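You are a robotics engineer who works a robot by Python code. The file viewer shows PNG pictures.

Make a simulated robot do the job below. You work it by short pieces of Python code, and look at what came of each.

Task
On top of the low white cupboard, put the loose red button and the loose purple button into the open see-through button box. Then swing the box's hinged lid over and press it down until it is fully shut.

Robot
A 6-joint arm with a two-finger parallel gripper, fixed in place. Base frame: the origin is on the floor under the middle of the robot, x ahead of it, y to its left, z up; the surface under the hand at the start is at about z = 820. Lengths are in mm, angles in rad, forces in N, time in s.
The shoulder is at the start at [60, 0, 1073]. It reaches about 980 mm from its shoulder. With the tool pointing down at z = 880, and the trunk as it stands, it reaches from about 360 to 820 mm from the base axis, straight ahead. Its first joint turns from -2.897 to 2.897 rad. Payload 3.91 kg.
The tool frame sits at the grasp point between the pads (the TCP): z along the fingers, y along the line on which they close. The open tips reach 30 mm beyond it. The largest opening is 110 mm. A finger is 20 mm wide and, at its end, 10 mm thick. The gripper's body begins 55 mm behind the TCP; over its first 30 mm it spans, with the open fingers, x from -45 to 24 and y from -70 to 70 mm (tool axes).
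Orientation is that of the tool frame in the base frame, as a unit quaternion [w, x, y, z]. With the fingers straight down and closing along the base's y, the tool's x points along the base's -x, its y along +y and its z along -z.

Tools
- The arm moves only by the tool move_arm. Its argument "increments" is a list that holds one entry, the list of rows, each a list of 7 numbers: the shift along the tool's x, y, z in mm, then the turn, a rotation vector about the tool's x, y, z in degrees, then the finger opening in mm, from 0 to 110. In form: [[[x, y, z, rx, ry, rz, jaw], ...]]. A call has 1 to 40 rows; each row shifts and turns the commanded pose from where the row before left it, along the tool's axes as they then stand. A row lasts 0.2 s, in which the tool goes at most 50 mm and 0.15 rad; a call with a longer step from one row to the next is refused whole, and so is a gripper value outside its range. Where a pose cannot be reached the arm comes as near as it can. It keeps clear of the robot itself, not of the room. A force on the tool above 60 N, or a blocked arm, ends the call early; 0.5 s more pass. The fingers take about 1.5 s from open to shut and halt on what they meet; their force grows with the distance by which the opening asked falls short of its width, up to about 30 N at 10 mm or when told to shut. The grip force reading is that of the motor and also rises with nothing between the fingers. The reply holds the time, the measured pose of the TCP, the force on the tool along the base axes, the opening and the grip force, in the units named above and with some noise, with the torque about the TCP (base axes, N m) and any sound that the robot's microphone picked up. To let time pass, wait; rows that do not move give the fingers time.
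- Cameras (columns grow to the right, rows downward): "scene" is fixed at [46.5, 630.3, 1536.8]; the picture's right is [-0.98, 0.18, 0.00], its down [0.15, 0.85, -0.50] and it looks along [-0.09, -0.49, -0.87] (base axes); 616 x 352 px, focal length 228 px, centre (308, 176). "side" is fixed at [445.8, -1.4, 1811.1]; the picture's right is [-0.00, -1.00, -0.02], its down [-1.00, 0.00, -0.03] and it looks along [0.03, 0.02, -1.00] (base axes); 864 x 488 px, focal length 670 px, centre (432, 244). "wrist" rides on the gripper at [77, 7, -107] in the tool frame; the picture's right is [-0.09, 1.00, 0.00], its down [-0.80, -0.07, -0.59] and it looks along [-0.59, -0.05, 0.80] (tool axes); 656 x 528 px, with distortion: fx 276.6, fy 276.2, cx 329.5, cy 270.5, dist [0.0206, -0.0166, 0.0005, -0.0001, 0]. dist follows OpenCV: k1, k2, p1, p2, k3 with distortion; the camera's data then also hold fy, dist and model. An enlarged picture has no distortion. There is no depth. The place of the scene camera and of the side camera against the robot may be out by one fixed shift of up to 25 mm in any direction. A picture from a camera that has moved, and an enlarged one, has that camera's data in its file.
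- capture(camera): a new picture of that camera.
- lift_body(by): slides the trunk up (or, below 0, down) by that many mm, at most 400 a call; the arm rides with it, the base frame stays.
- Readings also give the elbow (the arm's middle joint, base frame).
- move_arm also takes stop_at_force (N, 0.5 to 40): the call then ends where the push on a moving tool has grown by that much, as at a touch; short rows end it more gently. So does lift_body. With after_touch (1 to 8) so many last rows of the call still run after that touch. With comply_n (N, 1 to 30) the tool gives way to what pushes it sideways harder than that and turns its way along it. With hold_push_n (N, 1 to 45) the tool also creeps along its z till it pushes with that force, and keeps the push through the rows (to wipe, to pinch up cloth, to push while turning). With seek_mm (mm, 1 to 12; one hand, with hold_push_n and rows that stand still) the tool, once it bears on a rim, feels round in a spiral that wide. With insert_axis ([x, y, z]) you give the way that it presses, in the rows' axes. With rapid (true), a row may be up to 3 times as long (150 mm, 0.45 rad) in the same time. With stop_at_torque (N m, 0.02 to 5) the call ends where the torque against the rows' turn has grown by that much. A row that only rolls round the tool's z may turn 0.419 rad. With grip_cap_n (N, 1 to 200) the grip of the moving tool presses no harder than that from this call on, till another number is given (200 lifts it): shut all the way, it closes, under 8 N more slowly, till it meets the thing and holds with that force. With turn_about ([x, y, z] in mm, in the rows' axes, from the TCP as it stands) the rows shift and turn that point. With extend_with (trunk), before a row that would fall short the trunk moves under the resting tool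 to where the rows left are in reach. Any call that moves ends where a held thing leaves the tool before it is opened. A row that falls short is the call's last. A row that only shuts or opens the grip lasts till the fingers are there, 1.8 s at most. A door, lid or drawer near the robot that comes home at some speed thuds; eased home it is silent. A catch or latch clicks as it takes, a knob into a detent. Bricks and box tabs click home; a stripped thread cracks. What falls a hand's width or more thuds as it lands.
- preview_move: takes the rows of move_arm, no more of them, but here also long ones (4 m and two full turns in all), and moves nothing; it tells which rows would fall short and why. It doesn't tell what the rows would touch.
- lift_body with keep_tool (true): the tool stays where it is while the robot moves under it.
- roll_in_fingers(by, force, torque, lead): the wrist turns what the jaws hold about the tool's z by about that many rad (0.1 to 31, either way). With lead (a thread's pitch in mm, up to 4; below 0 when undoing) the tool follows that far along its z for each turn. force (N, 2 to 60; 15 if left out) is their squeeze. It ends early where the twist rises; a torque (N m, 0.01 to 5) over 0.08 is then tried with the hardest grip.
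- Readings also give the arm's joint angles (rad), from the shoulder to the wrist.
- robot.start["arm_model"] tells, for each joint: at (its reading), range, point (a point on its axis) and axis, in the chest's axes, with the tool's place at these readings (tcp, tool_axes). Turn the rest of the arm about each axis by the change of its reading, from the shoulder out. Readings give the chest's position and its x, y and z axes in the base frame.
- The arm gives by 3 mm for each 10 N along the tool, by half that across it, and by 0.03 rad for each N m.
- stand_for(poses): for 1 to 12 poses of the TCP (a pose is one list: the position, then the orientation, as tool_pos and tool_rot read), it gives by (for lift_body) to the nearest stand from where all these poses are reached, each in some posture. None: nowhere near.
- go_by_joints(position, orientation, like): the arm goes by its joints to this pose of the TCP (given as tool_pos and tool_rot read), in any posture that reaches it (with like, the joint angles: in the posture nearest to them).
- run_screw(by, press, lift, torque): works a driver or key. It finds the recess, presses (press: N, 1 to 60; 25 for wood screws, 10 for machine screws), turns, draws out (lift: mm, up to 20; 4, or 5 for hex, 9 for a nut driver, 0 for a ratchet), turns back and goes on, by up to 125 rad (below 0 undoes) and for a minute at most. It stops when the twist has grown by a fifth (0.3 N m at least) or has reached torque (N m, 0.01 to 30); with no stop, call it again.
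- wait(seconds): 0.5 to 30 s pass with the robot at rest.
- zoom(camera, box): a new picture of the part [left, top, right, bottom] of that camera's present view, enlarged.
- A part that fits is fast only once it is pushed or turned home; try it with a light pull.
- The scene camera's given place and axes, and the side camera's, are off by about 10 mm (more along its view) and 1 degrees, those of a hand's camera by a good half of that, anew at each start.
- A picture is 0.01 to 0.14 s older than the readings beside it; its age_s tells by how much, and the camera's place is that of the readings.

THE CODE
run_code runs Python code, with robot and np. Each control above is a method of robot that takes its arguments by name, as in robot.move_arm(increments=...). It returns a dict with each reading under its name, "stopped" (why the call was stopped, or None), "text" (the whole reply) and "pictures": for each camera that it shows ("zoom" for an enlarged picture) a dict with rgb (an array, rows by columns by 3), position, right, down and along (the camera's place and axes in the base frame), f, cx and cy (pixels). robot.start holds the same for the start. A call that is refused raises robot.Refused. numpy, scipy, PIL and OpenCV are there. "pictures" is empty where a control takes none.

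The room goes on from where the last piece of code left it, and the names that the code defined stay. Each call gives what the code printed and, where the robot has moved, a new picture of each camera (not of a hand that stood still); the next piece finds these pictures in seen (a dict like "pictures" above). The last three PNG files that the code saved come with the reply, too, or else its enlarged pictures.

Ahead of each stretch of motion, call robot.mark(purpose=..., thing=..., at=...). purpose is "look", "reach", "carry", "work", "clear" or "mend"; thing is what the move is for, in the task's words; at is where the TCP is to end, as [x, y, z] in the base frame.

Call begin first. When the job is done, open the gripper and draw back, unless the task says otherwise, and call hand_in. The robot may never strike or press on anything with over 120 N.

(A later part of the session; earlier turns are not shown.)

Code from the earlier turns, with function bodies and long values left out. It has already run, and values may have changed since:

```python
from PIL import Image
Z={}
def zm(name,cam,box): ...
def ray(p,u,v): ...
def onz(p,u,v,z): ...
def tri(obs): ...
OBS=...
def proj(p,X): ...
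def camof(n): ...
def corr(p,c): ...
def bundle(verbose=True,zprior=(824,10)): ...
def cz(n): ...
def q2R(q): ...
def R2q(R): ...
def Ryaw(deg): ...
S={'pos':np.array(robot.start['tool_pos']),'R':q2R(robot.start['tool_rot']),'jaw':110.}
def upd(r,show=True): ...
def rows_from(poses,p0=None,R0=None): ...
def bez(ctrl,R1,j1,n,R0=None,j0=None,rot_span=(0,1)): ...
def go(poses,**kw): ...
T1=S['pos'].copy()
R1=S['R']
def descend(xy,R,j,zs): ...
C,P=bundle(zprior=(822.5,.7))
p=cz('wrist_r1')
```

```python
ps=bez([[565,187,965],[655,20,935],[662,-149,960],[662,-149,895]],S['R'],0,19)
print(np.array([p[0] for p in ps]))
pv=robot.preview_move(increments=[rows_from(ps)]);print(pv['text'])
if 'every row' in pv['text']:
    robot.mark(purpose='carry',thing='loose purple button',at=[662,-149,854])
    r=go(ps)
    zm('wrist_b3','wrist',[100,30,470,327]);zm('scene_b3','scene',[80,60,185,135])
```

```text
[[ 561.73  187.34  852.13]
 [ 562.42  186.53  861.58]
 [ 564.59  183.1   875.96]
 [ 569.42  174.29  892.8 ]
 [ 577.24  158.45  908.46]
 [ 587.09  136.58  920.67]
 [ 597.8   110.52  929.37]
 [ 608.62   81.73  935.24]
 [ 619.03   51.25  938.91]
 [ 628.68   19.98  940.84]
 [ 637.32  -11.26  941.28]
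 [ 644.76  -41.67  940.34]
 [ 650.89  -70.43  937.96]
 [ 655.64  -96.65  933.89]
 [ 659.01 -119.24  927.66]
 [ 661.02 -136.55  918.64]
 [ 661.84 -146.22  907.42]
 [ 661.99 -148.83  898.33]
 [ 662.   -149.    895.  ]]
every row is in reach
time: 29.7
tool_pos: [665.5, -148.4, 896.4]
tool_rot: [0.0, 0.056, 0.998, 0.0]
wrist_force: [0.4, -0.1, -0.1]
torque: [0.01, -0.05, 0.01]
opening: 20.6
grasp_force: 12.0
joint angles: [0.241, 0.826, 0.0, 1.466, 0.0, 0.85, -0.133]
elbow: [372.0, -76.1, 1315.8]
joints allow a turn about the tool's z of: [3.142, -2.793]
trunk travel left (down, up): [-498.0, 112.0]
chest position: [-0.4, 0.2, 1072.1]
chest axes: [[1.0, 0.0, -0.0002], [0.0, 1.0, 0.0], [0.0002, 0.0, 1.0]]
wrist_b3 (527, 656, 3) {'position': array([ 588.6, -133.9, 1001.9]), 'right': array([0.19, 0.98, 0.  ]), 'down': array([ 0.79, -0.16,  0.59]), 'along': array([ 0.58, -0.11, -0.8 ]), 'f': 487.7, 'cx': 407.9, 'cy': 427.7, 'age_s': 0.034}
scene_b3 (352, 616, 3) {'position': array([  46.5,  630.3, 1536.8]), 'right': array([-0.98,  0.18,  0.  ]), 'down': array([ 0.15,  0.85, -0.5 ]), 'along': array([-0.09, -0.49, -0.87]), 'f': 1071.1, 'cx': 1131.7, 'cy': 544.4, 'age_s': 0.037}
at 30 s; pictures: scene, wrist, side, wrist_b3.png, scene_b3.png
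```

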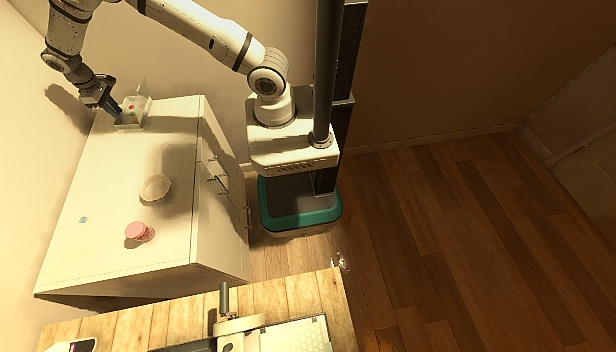

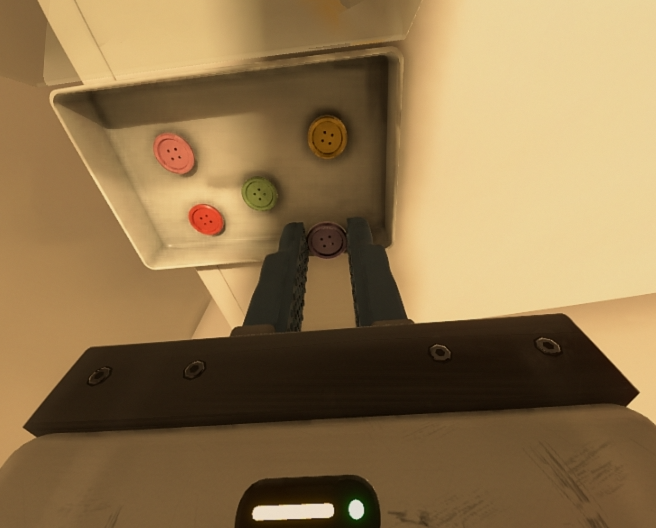

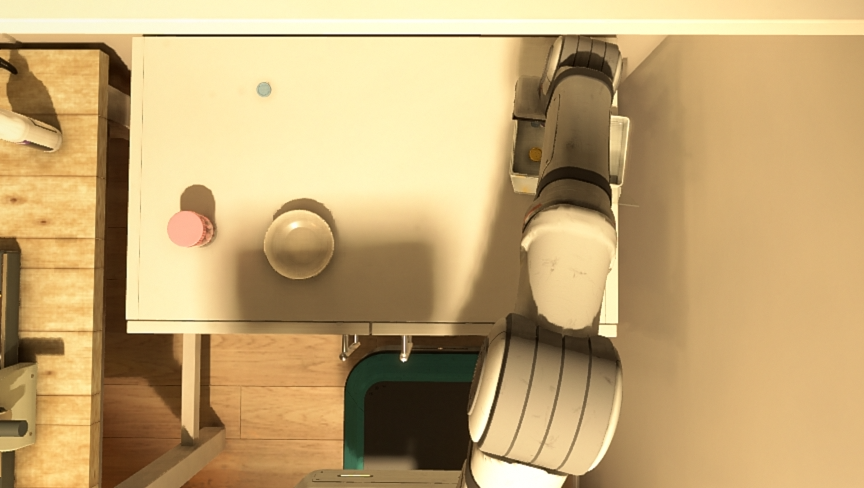

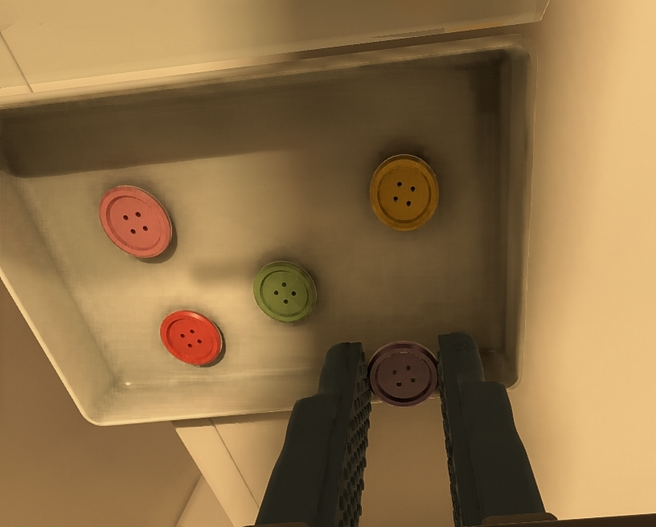

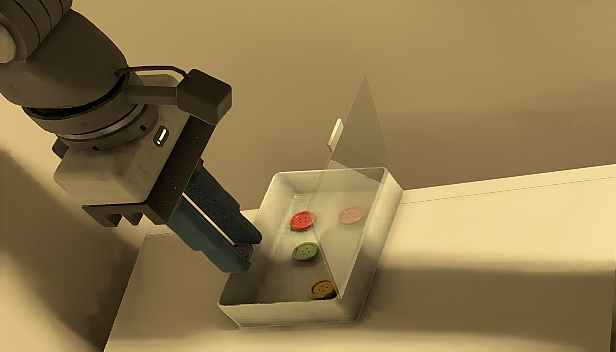

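```python
robot.mark(purpose='carry',thing='loose purple button',at=[661.5,-149,854.5])
r=go(descend([661.5,-149],S['R'],0,[888,879,870,862,857.5,855.5,854.5]),stop_at_force=2.5)
zm('wrist_b4','wrist',[200,130,460,339])
```

```text
time: 32.0
tool_pos: [660.7, -148.9, 854.3]
tool_rot: [0.0, 0.056, 0.998, 0.0]
wrist_force: [-0.8, 0.4, 2.2]
torque: [-0.01, 0.03, -0.02]
opening: 20.6
grasp_force: 11.5
joint angles: [0.243, 0.885, 0.0, 1.485, 0.0, 0.771, -0.133]
elbow: [382.3, -79.7, 1298.5]
joints allow a turn about the tool's z of: [3.142, -2.793]
trunk travel left (down, up): [-498.0, 112.0]
chest position: [-0.6, 0.3, 1072.1]
chest axes: [[1.0, 0.0, 0.0], [0.0, 1.0, 0.0], [0.0, 0.0, 1.0]]
wrist_b4 (527, 656, 3) {'position': array([ 583.6, -133.6,  960.4]), 'right': array([0.2 , 0.98, 0.  ]), 'down': array([ 0.79, -0.16,  0.59]), 'along': array([ 0.58, -0.12, -0.8 ]), 'f': 698.9, 'cx': 326.6, 'cy': 354.3, 'age_s': 0.039}
at 32 s; pictures: scene, wrist, side, wrist_b4.png
```

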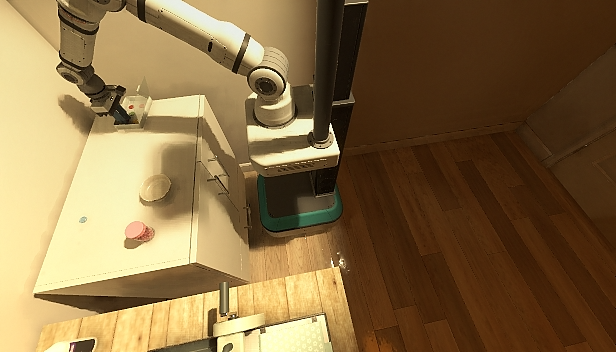

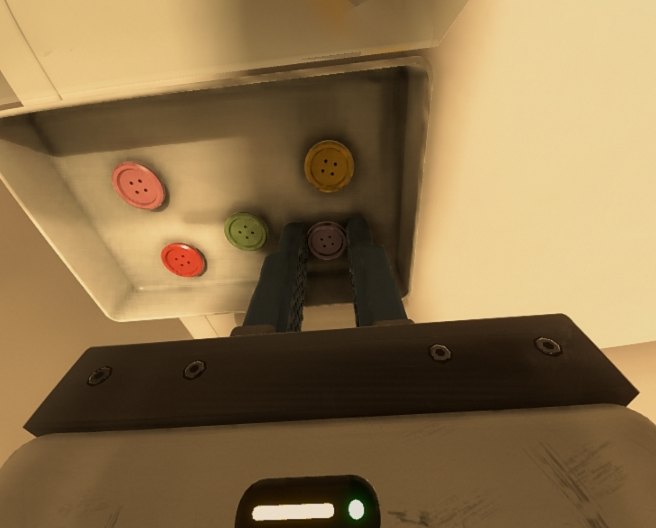

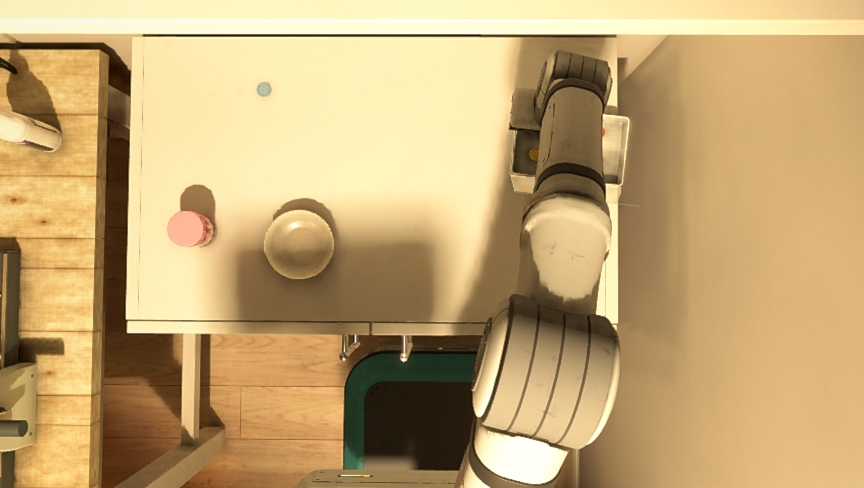

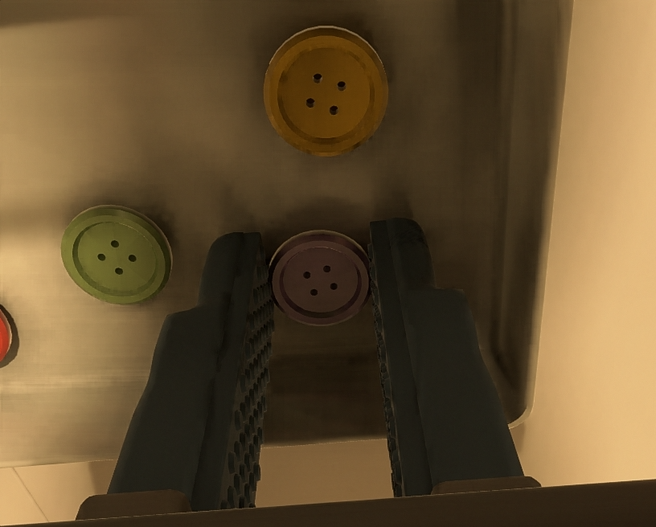

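```python
ya=np.radians(-5.6);U=np.array([np.cos(ya),np.sin(ya),0]);V=np.array([-np.sin(ya),np.cos(ya),0]);W=np.array([0,0,1.])
H=np.array([583,-180,848.])
def lidpt(r,th): return H+r*(np.cos(np.radians(th))*U+np.sin(np.radians(th))*W)
behind=H+U*(-66)+W*(82+30)
ps=bez([[661,-149,915],[625,-160,990],[525,-174,1065],behind],Ryaw(-5.6),28,15)
L=np.array([[(lidpt(r,111.4)-H)@U,lidpt(r,111.4)[2]] for r in np.arange(0,109,2)])
def boxd(c,x0,x1,z0,z1):
    dx=np.maximum(np.maximum(c[0]+x0-L[:,0],L[:,0]-c[0]-x1),0);dz=np.maximum(np.maximum(c[1]+z0-L[:,1],L[:,1]-c[1]-z1),0);return np.hypot(dx,dz).min()
for p,_,_ in ps:
    c=[(p-H)@U,p[2]];print(p,'finger %.0f body %.0f cam %.0f'%(boxd(c,-11,11,-30,55),boxd(c,-26,47,55,140),boxd(c,-101,-60,95,135)))
print(robot.preview_move(increments=[rows_from(ps)])['text'])
```

```text
[ 660.67 -148.92  857.73] finger 63 body 69 cam 13
[ 660.14 -149.1   867.37] finger 63 body 72 cam 18
[ 658.04 -149.7   882.13] finger 61 body 75 cam 30
[ 653.27 -150.93  900.71] finger 61 body 78 cam 47
[ 645.09 -152.85  921.67] finger 61 body 78 cam 68
[ 633.29 -155.38  943.52] finger 58 body 79 cam 90
[ 618.02 -158.4   964.85] finger 52 body 85 cam 111
[ 599.66 -161.77  984.18] finger 42 body 95 cam 131
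[ 578.6  -165.33  999.65] finger 31 body 106 cam 148
[ 555.46 -168.92 1007.88] finger 29 body 114 cam 162
[ 534.27 -171.87 1002.62] finger 24 body 109 cam 165
[ 523.11 -173.17  987.29] finger 13 body 94 cam 156
[ 518.96 -173.52  972.98] finger 14 body 79 cam 147
[ 517.61 -173.57  963.42] finger 15 body 70 cam 140
[ 517.31 -173.56  960.  ] finger 16 body 66 cam 137
every row is in reach
at 32 s; pictures: scene, wrist, side
```

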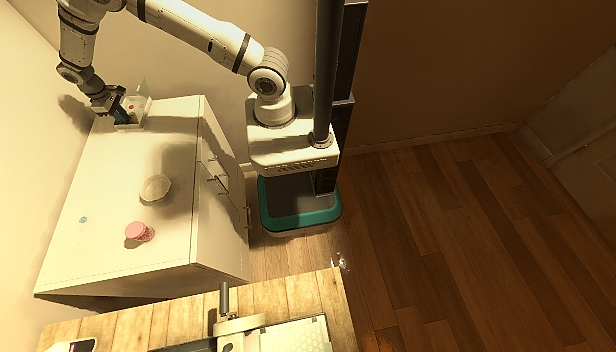

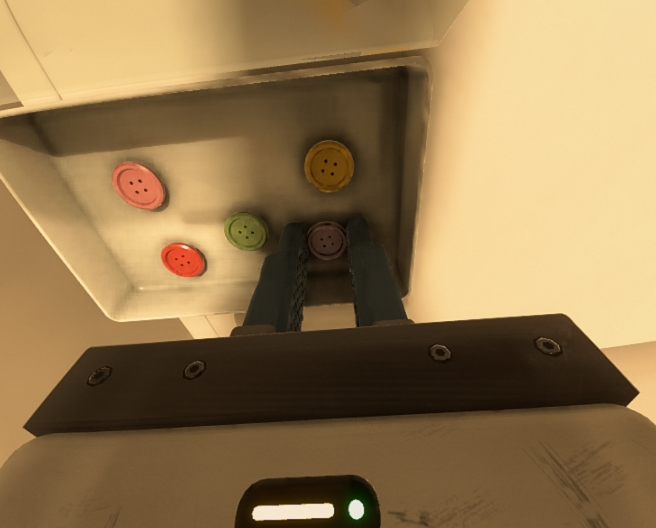

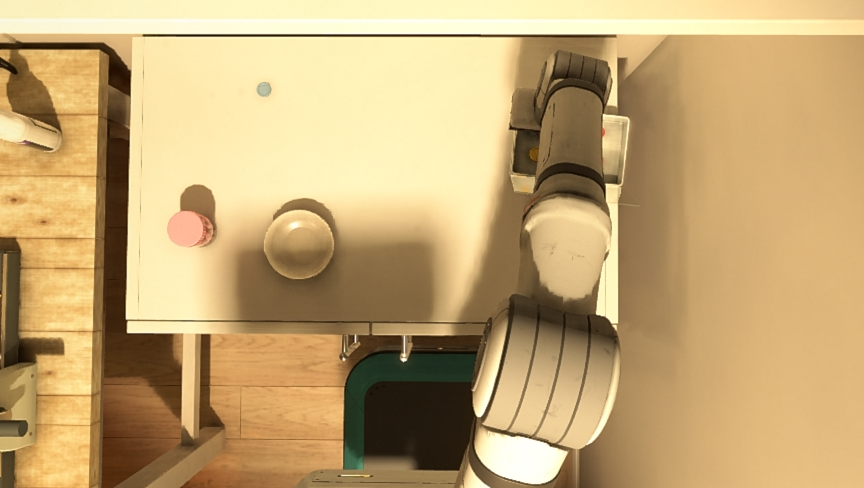

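```python
robot.mark(purpose='clear',thing='loose purple button',at=[660.7,-149,856])
r=upd(robot.move_arm(increments=[[[0,0,-1.8,0,0,0,0],[0,0,0,0,0,0,28]]]),False);S['jaw']=28
print(r['tool_pos'],r['opening'],r['stopped'])
behind=H+U*(-70)+W*(82+30)
ps=bez([[661,-149,915],[625,-160,990],[517,-174,1062],behind],Ryaw(-5.6),28,15)
if r['opening']>25:
    robot.mark(purpose='reach',thing="button box's hinged lid",at=[float(v) for v in behind])
    r=go(ps)
    zm('wrist_l1','wrist',[180,150,480,391]);zm('scene_l1','scene',[90,55,200,135]);zm('side_l1','side',[490,80,660,220])
```

```text
[661.5, -149.0, 854.3] 27.8 None
time: 36.1
tool_pos: [512.1, -174.3, 960.8]
tool_rot: [-0.002, 0.046, 0.999, 0.001]
wrist_force: [0.3, -1.1, 0.1]
torque: [0.02, 0.03, -0.03]
opening: 27.8
grasp_force: 0.0
joint angles: [0.367, 0.457, 0.0, 1.953, 0.0, 0.738, -0.272]
elbow: [256.6, -75.2, 1416.5]
joints allow a turn about the tool's z of: [3.142, -2.618]
trunk travel left (down, up): [-498.0, 112.0]
chest position: [-0.5, 0.2, 1072.0]
chest axes: [[1.0, 0.0, -0.0001], [0.0, 1.0, 0.0], [0.0001, 0.0, 1.0]]
wrist_l1 (527, 656, 3) {'position': array([ 437.5, -160.4, 1066.4]), 'right': array([0.18, 0.98, 0.  ]), 'down': array([ 0.79, -0.15,  0.59]), 'along': array([ 0.58, -0.11, -0.81]), 'f': 606.3, 'cx': 326.7, 'cy': 263.7, 'age_s': 0.028}
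scene_l1 (352, 616, 3) {'position': array([  46.5,  630.3, 1536.8]), 'right': array([-0.98,  0.18,  0.  ]), 'down': array([ 0.15,  0.85, -0.5 ]), 'along': array([-0.09, -0.49, -0.87]), 'f': 1004.1, 'cx': 1025.2, 'cy': 532.4, 'age_s': 0.031}
side_l1 (488, 864, 3) {'position': array([ 445.8,   -1.4, 1811.1]), 'right': array([-0.  , -1.  , -0.02]), 'down': array([-1.  ,  0.  , -0.03]), 'along': array([ 0.03,  0.02, -1.  ]), 'f': 2336.8, 'cx': -66.5, 'cy': 571.7, 'age_s': 0.043}
at 36 s; pictures: scene, wrist, side, wrist_l1.png, scene_l1.png, side_l1.png
```

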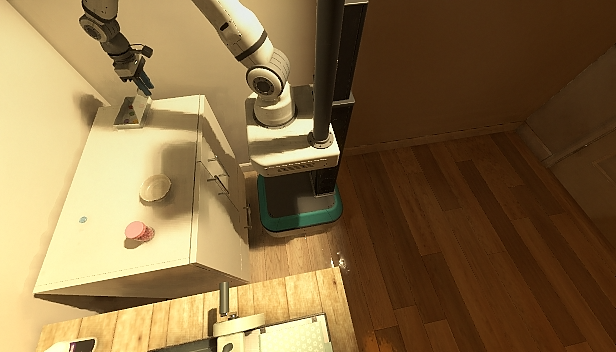

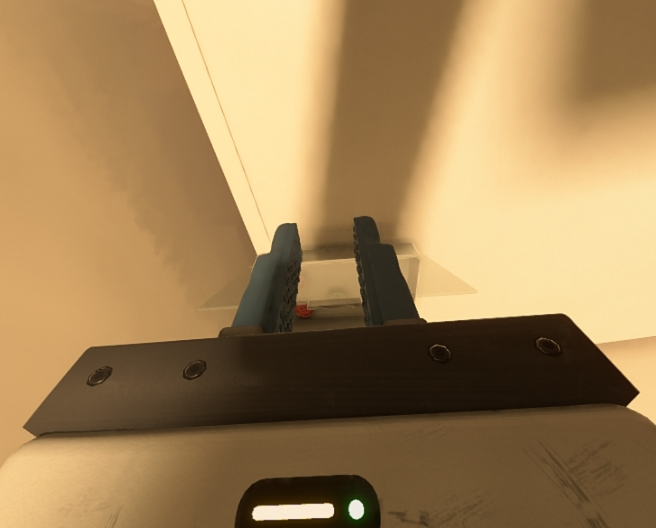

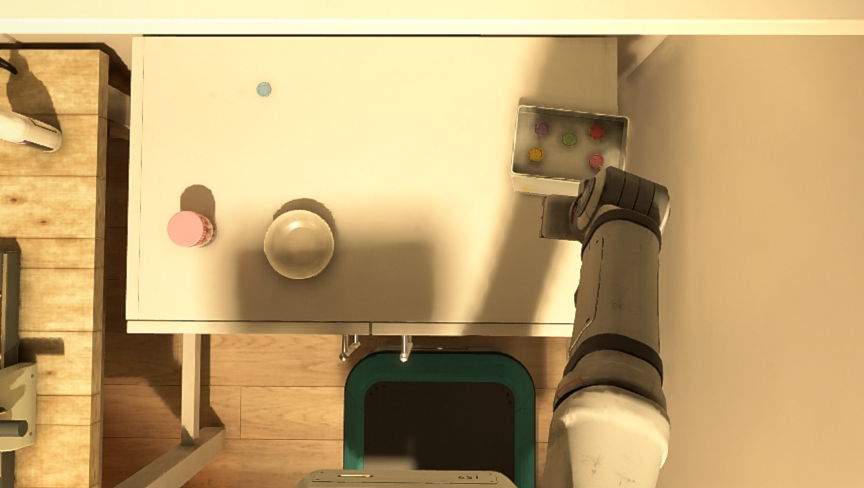

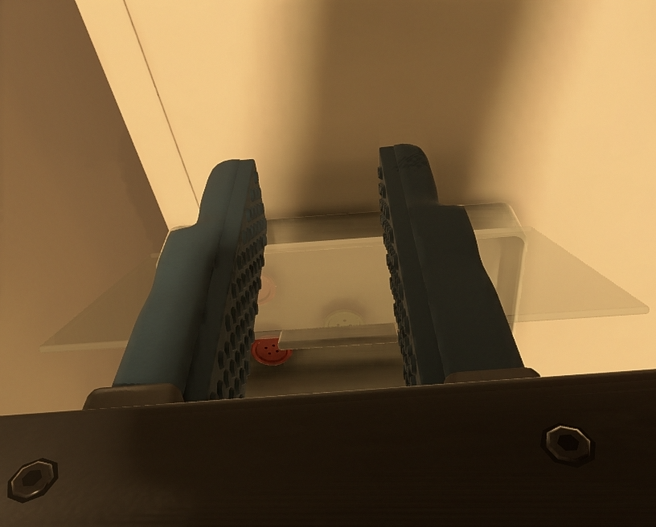

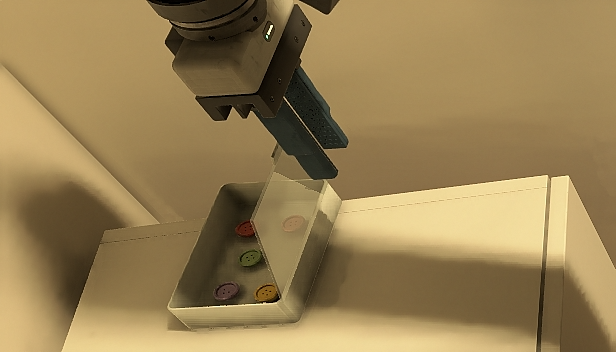

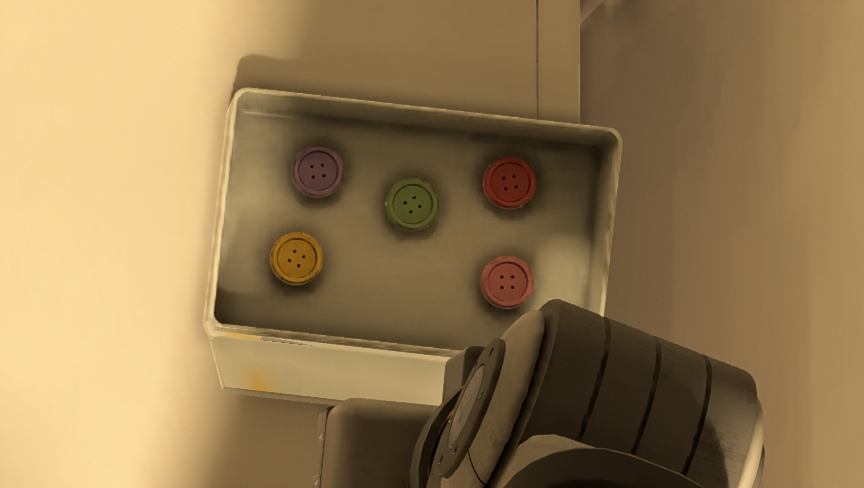

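```python
p=cz('wrist_l1');print('lid corners',onz(p,41,348,942),onz(p,649,309,942))
def tcp_for(r,th): return lidpt(r,th)-10*U+30*W
Rl=Ryaw(-5.6)
end=tcp_for(82,78)
ps=bez([H+U*(-20)+W*113,end],Rl,28,14)
robot.mark(purpose='work',thing="button box's hinged lid",at=[float(v) for v in end])
r=go(ps,stop_at_force=6)
zm('wrist_l2','wrist',[180,150,480,391]);zm('scene_l2','scene',[90,55,200,135]);zm('side_l2','side',[490,80,660,220])
```

```text
lid corners [ 537.8  -254.48  942.  ] [555.83 -98.59 942.  ]
time: 39.9
tool_pos: [589.4, -181.8, 959.5]
tool_rot: [0.0, 0.046, 0.999, 0.0]
wrist_force: [0.1, -0.1, 0.3]
torque: [0.0, -0.02, -0.03]
opening: 27.8
grasp_force: 0.0
joint angles: [0.33, 0.602, 0.0, 1.696, 0.002, 0.841, -0.236]
elbow: [304.1, -80.3, 1380.4]
joints allow a turn about the tool's z of: [3.142, -2.793]
trunk travel left (down, up): [-498.0, 112.0]
chest position: [-0.4, 0.2, 1072.0]
chest axes: [[1.0, 0.0, -0.0002], [0.0, 1.0, 0.0], [0.0002, 0.0, 1.0]]
wrist_l2 (527, 656, 3) {'position': array([ 512.6, -167.5, 1065.8]), 'right': array([0.18, 0.98, 0.  ]), 'down': array([ 0.79, -0.14,  0.6 ]), 'along': array([ 0.59, -0.11, -0.8 ]), 'f': 606.3, 'cx': 326.7, 'cy': 263.7, 'age_s': 0.045}
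scene_l2 (352, 616, 3) {'position': array([  46.5,  630.3, 1536.8]), 'right': array([-0.98,  0.18,  0.  ]), 'down': array([ 0.15,  0.85, -0.5 ]), 'along': array([-0.09, -0.49, -0.87]), 'f': 1004.1, 'cx': 1025.2, 'cy': 532.4, 'age_s': 0.047}
side_l2 (488, 864, 3) {'position': array([ 445.8,   -1.4, 1811.1]), 'right': array([-0.  , -1.  , -0.02]), 'down': array([-1.  ,  0.  , -0.03]), 'along': array([ 0.03,  0.02, -1.  ]), 'f': 2336.8, 'cx': -66.5, 'cy': 571.7, 'age_s': 0.026}
at 40 s; pictures: scene, wrist, side, wrist_l2.png, scene_l2.png, side_l2.png
```

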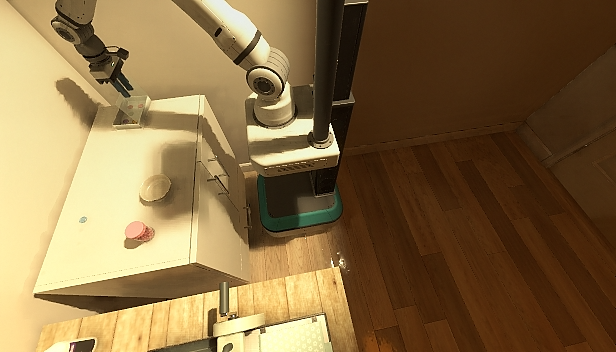

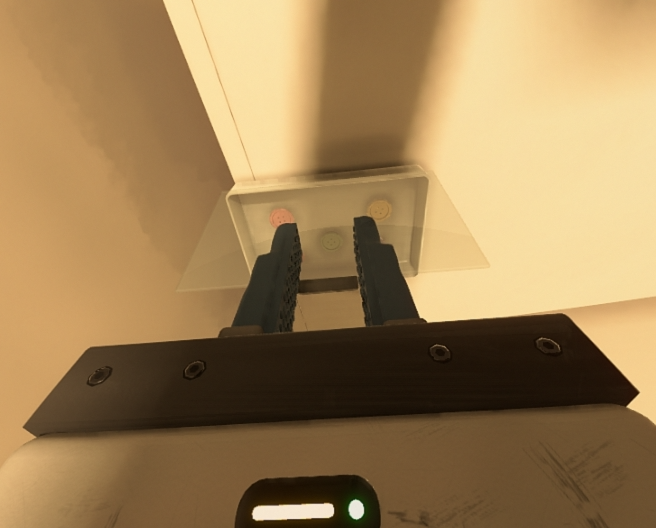

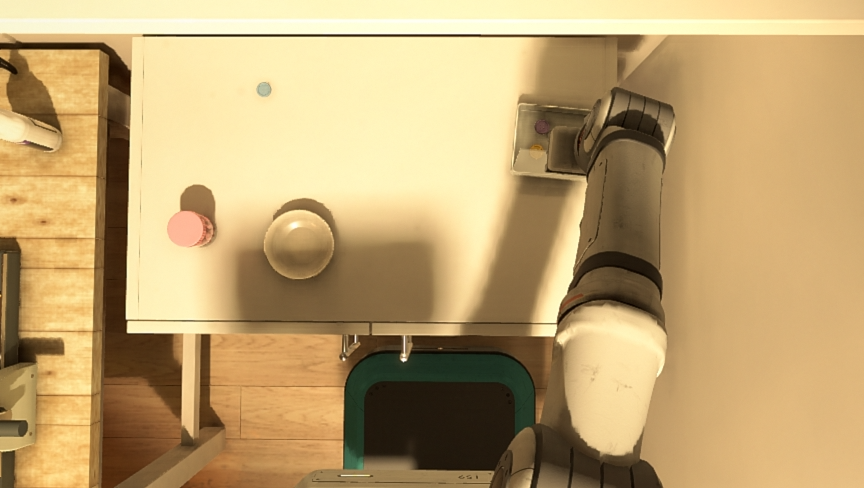

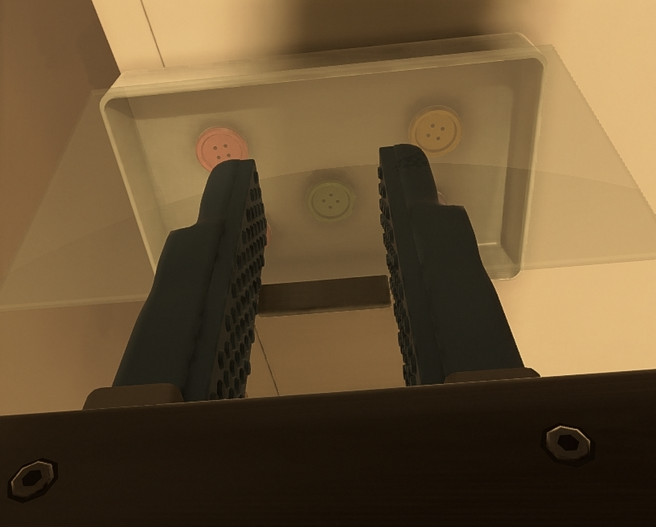

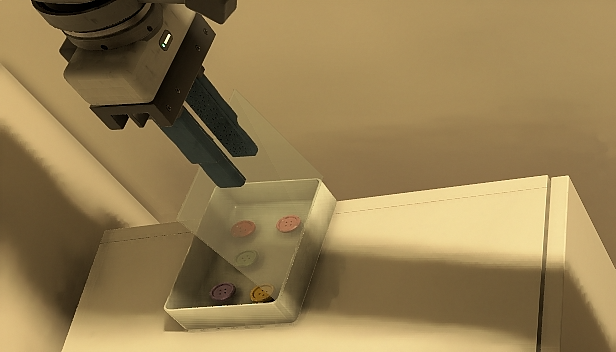

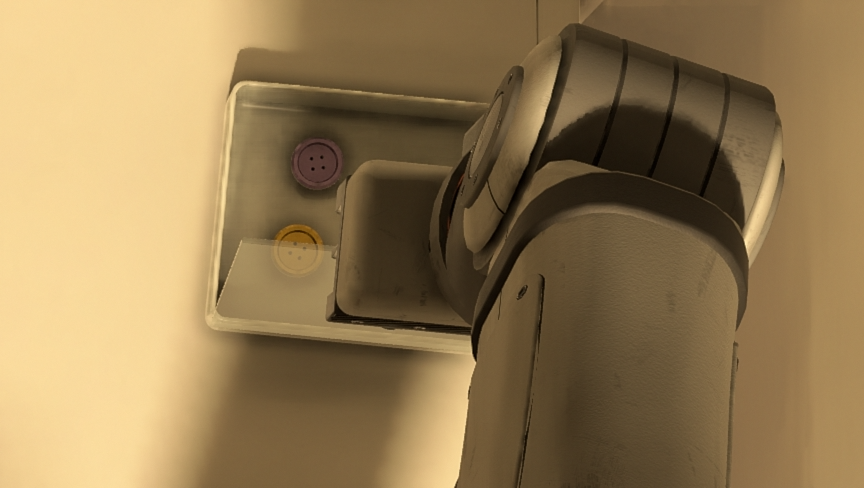

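```python
p=cz('wrist_l2')
print('NR',onz(p,104,95,846.5),'NL',onz(p,542,55,846.5),'FL',onz(p,518,275,846.5),'green',onz(p,331,201,825.3),'orange',onz(p,435.5,132,825.3),'pink',onz(p,221,152,825.3))
p=cz('side_l2');print('side FL',onz(p,235,85,846.5),'NL',onz(p,211,324,846.5),'orange',onz(p,297,250.5,825.3),'rimF',onz(p,480,104,846.5),onz(p,250,83,846.5))
for n in ['side_l2','scene_l2']: Z[n+'c']=cz(n)
print('lidL',tri([('side_l2c',241,240),('scene_l2c',177,219)]))
Z['wrist_l2c']=cz('wrist_l2')
print('hingeR',tri([('wrist_l2c',93,90),('scene_l2c',324,176)]))
```

```text
NR [ 581.5  -259.76  846.5 ] NL [ 596.87 -105.25  846.5 ] FL [ 692.76 -113.85  846.5 ] green [ 652.27 -189.76  825.3 ] orange [ 628.41 -141.55  825.3 ] pink [ 620.21 -230.69  825.3 ]
side FL [ 692.37 -111.67  846.5 ] NL [ 593.69 -102.02  846.5 ] orange [ 627.83 -140.2   825.3 ] rimF [ 684.88 -212.05  846.5 ] [ 693.23 -117.82  846.5 ]
lidL (array([ 609.74, -102.34,  947.72]), [0.4, 0.4])
hingeR (array([ 578.83, -262.69,  846.99]), [0.1, 0.1])
at 40 s; pictures: none, as the robot has not moved
```

```python
H=np.array([586.5,-182.7,848.])
ths=np.linspace(77,5,19);rs=np.linspace(83,89,19)
ps=[(tcp_for(r_,t),Rl,28) for r_,t in zip(rs,ths)]
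e=tcp_for(89,0)
ps+=[(e+W*dz,Rl,28) for dz in (5,3.5,2.3,1.2,0.2,-0.8,-1.8)]
robot.mark(purpose='work',thing="button box's hinged lid",at=[float(v) for v in e])
r=go(ps,stop_at_force=6)
zm('wrist_l3','wrist',[110,20,560,382]);zm('scene_l3','scene',[95,80,175,135]);zm('side_l3','side',[490,80,660,220])
```

```text
time: 46.3
tool_pos: [666.1, -189.7, 879.8]
tool_rot: [0.001, 0.05, 0.999, -0.001]
wrist_force: [0.1, 0.0, 1.6]
torque: [0.03, 0.03, 0.03]
opening: 27.8
grasp_force: 0.0
joint angles: [0.304, 0.876, 0.0, 1.414, 0.0, 0.852, -0.201]
elbow: [377.4, -98.5, 1302.0]
joints allow a turn about the tool's z of: [3.142, -2.793]
trunk travel left (down, up): [-499.0, 111.0]
chest position: [-0.5, 0.2, 1072.0]
chest axes: [[1.0, 0.0, -0.0001], [0.0, 1.0, 0.0], [0.0001, 0.0, 1.0]]
heard: thud
stopped in row 25: the force on the tool changed by as much as was asked; the commanded pose now lies on the row's line, as far along as the tool got
wrist_l3 (527, 656, 3) {'position': array([ 589.7, -174.8,  986.8]), 'right': array([ 0.19,  0.98, -0.  ]), 'down': array([ 0.79, -0.15,  0.59]), 'along': array([ 0.58, -0.11, -0.8 ]), 'f': 400.0, 'cx': 319.5, 'cy': 366.3, 'age_s': 0.026}
scene_l3 (352, 616, 3) {'position': array([  46.5,  630.3, 1536.8]), 'right': array([-0.98,  0.18,  0.  ]), 'down': array([ 0.15,  0.85, -0.5 ]), 'along': array([-0.09, -0.49, -0.87]), 'f': 1460.6, 'cx': 1415.2, 'cy': 614.4, 'age_s': 0.028}
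side_l3 (488, 864, 3) {'position': array([ 445.8,   -1.4, 1811.1]), 'right': array([-0.  , -1.  , -0.02]), 'down': array([-1.  ,  0.  , -0.03]), 'along': array([ 0.03,  0.02, -1.  ]), 'f': 2336.8, 'cx': -66.5, 'cy': 571.7, 'age_s': 0.04}
at 46 s; pictures: scene, wrist, side, wrist_l3.png, scene_l3.png, side_l3.png
```

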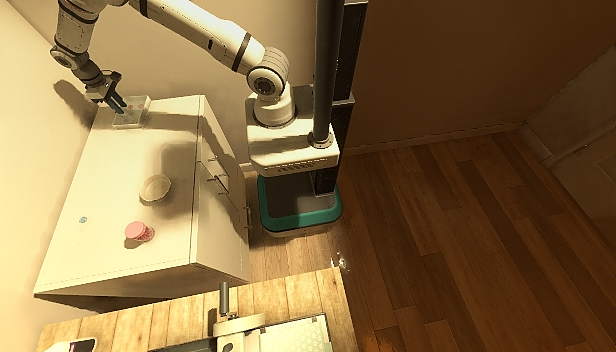

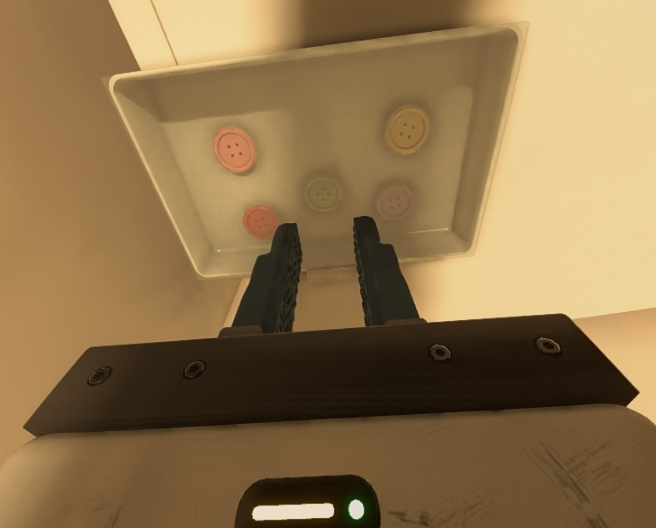

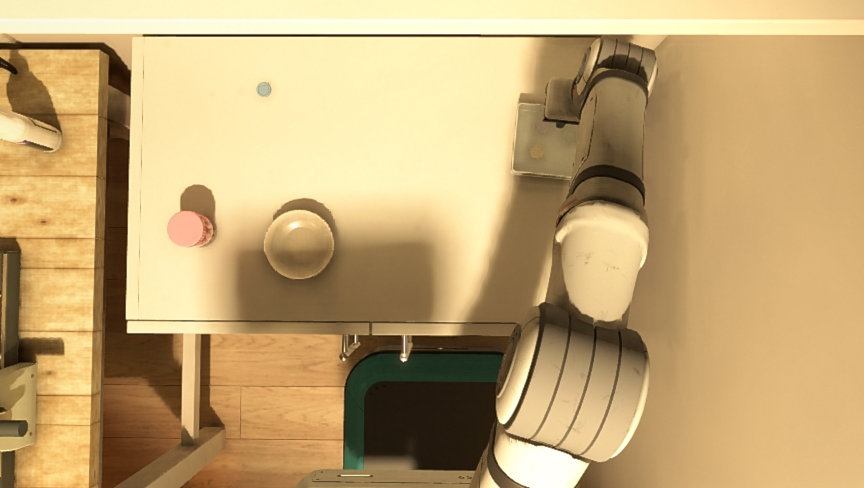

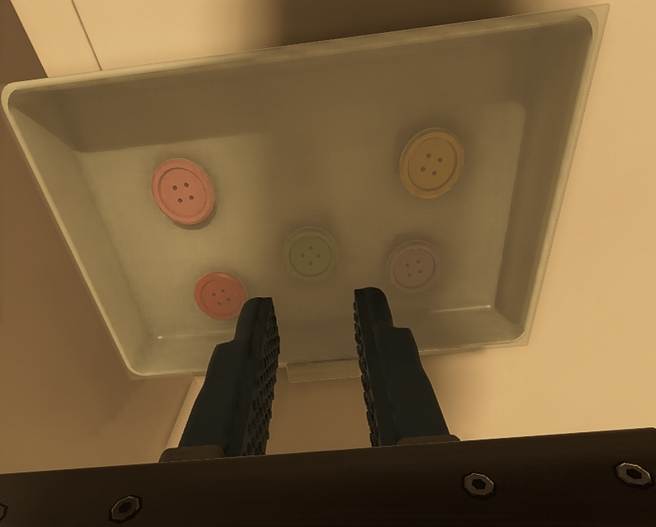

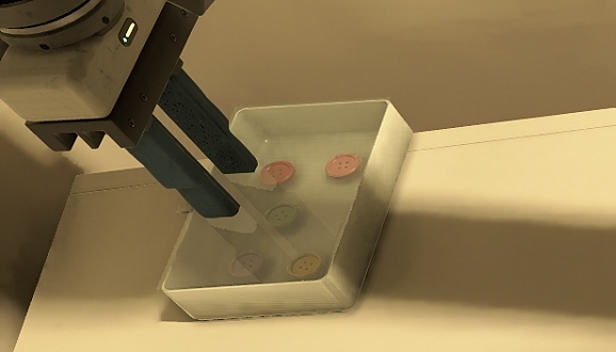

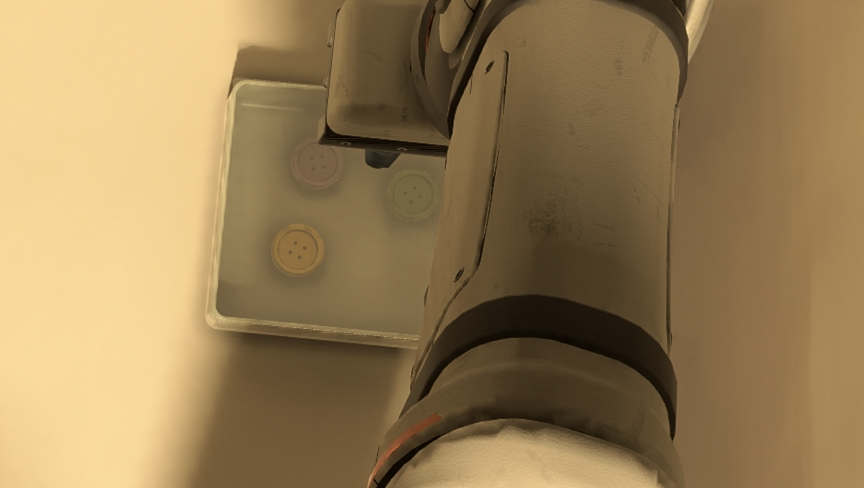

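```python
robot.mark(purpose='work',thing="button box's hinged lid",at=[666,-189.7,878.5])
r=upd(robot.move_arm(increments=[[[0,0,0.9,0,0,0,28]]*7+[[0,0,0,0,0,0,28]]*3],stop_at_force=24))
zm('wrist_l4','wrist',[110,20,560,382]);zm('scene_l4','scene',[95,80,175,135])
```

```text
time: 48.4
tool_pos: [665.3, -189.9, 880.6]
tool_rot: [0.002, 0.05, 0.999, -0.001]
wrist_force: [-1.4, 0.2, 12.4]
mean force: [-1.5, 0.87, 12.95]
torque: [0.0, 0.1, 0.0]
opening: 27.8
grasp_force: 0.0
joint angles: [0.304, 0.878, 0.0, 1.414, 0.0, 0.848, -0.201]
elbow: [378.5, -100.4, 1300.5]
joints allow a turn about the tool's z of: [3.142, -2.793]
trunk travel left (down, up): [-499.0, 111.0]
chest position: [-0.8, 0.1, 1073.0]
chest axes: [[1.0, 0.0, 0.0009], [0.0, 1.0, -0.0003], [-0.0009, 0.0003, 1.0]]
wrist_l4 (527, 656, 3) {'position': array([ 589.3, -173.5,  986.2]), 'right': array([0.19, 0.98, 0.  ]), 'down': array([ 0.79, -0.15,  0.6 ]), 'along': array([ 0.59, -0.11, -0.8 ]), 'f': 400.0, 'cx': 319.5, 'cy': 366.3, 'age_s': 0.035}
scene_l4 (352, 616, 3) {'position': array([  46.5,  630.3, 1536.8]), 'right': array([-0.98,  0.18,  0.  ]), 'down': array([ 0.15,  0.85, -0.5 ]), 'along': array([-0.09, -0.49, -0.87]), 'f': 1460.6, 'cx': 1415.2, 'cy': 614.4, 'age_s': 0.037}
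at 48 s; pictures: scene, wrist, side, wrist_l4.png, scene_l4.png
```

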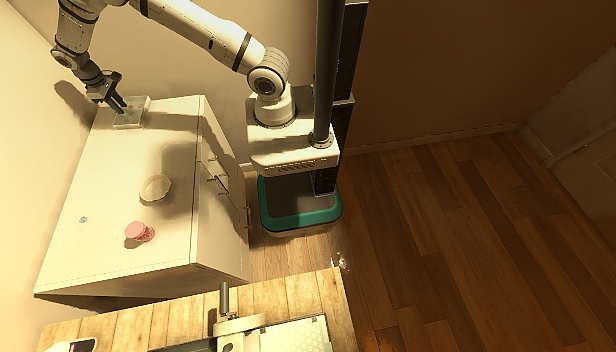

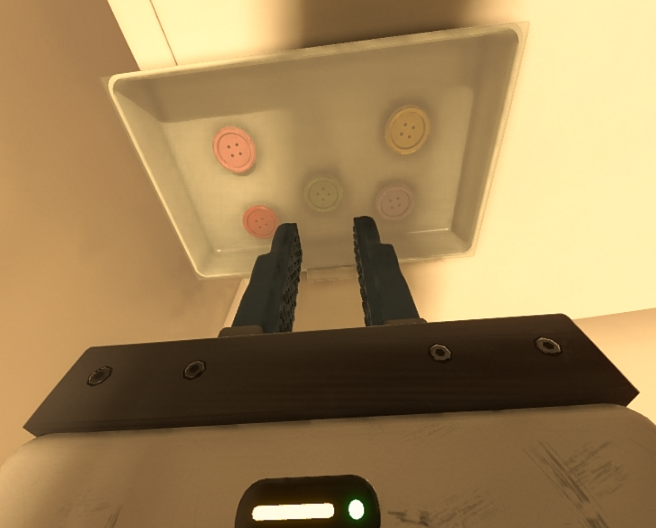

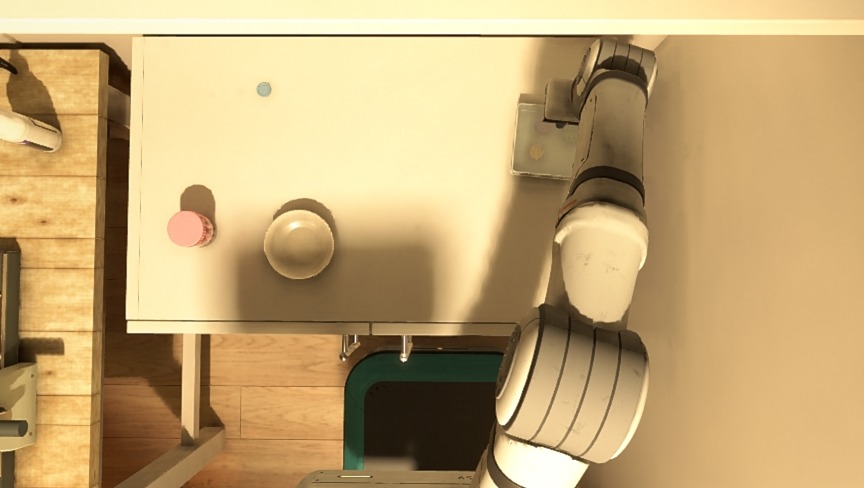

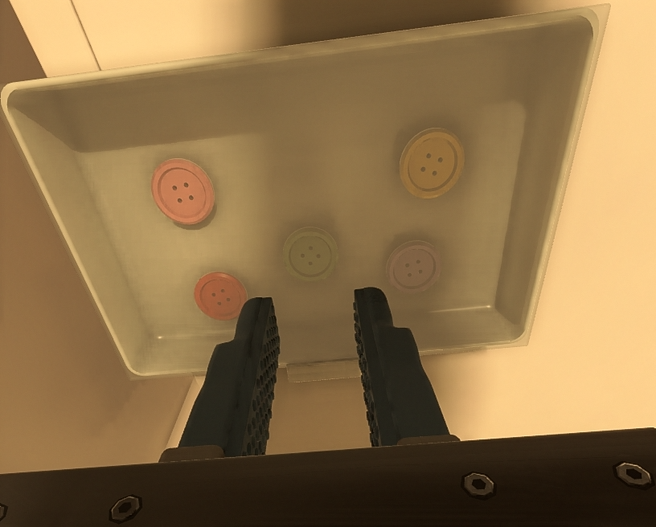

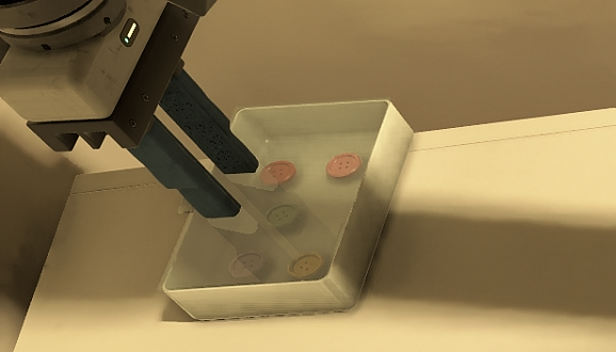

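```python
import io,contextlib
with contextlib.redirect_stdout(io.StringIO()):
    a=zm('wrist_cBR','wrist',[60,40,170,128]);b=zm('wrist_cBL','wrist',[465,0,575,88]);c=zm('wrist_cFR','wrist',[150,225,260,313]);d=zm('wrist_cFL','wrist',[415,205,525,293])
    s=zm('scene_edge','scene',[104,108,154,136])
M=np.vstack([np.hstack([a['rgb'],b['rgb']]),np.hstack([c['rgb'],d['rgb']])])
Image.fromarray(M).save('corners.png')
Image.fromarray(s['rgb'][90:300,170:450]).resize((1120,840),Image.BICUBIC).save('edge_big.png')
```

```text
at 48 s; pictures: scene_edge.png, corners.png, edge_big.png
```

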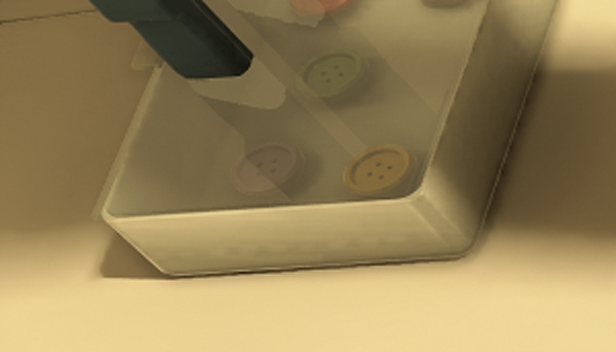

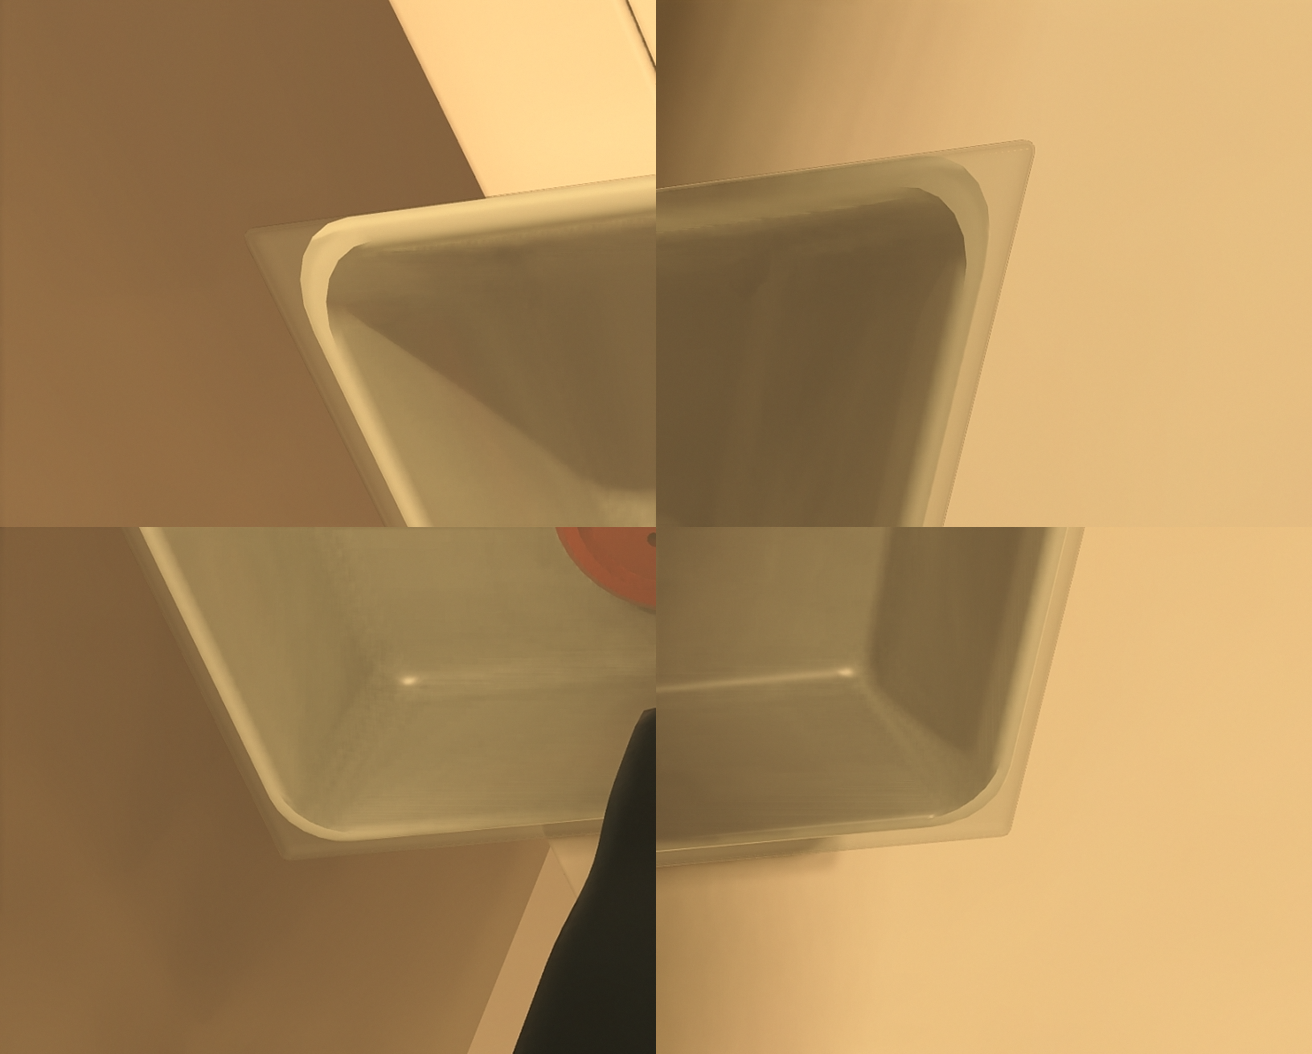

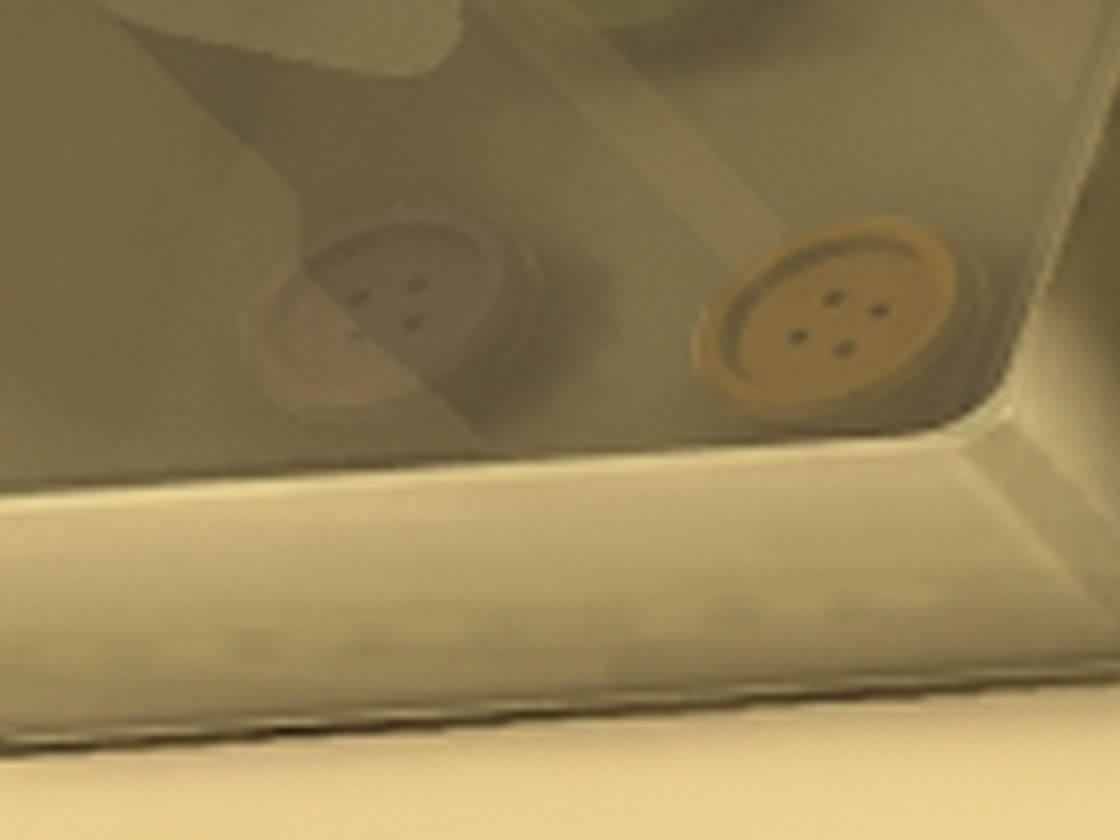

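```python
pts={'BR':('wrist_cBR',244,230),'BL':('wrist_cBL',1036-656,139),'FR':('wrist_cFR',286,860-527),'FL':('wrist_cFL',1010-656,835-527)}
Q={k:onz(cz(n),u,v,849.5) for k,(n,u,v) in pts.items()};print(Q)
wb=np.linalg.norm(Q['BR']-Q['BL']);wf=np.linalg.norm(Q['FR']-Q['FL']);h=cz('wrist_cBR')['position'][2]-849.5
rp={'BR':('wrist_cBR',358,440),'BL':('wrist_cBL',953-656,400),'FR':('wrist_cFR',222,700-527),'FL':('wrist_cFL',1025-656,700-527)}
Qr={k:onz(cz(n),u,v,846.5) for k,(n,u,v) in rp.items()}
v_=(Q['BL']-Q['BR'])/wb
print('lid width back/front',wb,wf,'rim width back/front',(Qr['BL']-Qr['BR'])@v_,(Qr['FL']-Qr['FR'])@v_,'front higher by',h*(1-wb/wf))
```

```text
{'BR': array([ 580.59, -259.85,  849.5 ]), 'BL': array([ 595.41, -101.  ,  849.5 ]), 'FR': array([ 679.64, -268.98,  849.5 ]), 'FL': array([ 694.86, -110.26,  849.5 ])}
lid width back/front 159.5436206542016 159.44510146015367 rim width back/front 161.03784834809795 160.2217378832055 front higher by -0.08009929182655325
at 48 s; pictures: none, as the robot has not moved
```

```python
ps=bez([[665,-190,950],[620,-150,985],[550,-85,1000]],S['R'],110,13)
ps=[(p,R,28 if k<3 else 110) for k,(p,R,j) in enumerate(ps)]
robot.mark(purpose='clear',thing="button box's hinged lid",at=[550,-85,995])
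r=go(ps)
with contextlib.redirect_stdout(io.StringIO()):
    zm('side_end','side',[490,80,660,220]);zm('scene_end','scene',[95,80,175,135]);zm('wrist_end','wrist',[110,170,330,347])
```

```text
time: 51.3
tool_pos: [551.7, -85.3, 994.5]
tool_rot: [0.002, 0.052, 0.999, -0.001]
wrist_force: [0.7, 0.2, 0.3]
torque: [0.01, -0.02, 0.02]
opening: 110.1
grasp_force: 0.1
joint angles: [0.169, 0.429, 0.0, 1.887, -0.003, 0.826, -0.063]
elbow: [258.7, -33.7, 1421.9]
joints allow a turn about the tool's z of: [2.967, -2.967]
trunk travel left (down, up): [-499.0, 111.0]
chest position: [0.1, -0.0, 1075.1]
chest axes: [[1.0, 0.0, -0.0002], [0.0, 1.0, 0.0], [0.0002, 0.0, 1.0]]
at 51 s; pictures: scene, wrist, side, side_end.png, scene_end.png, wrist_end.png
```

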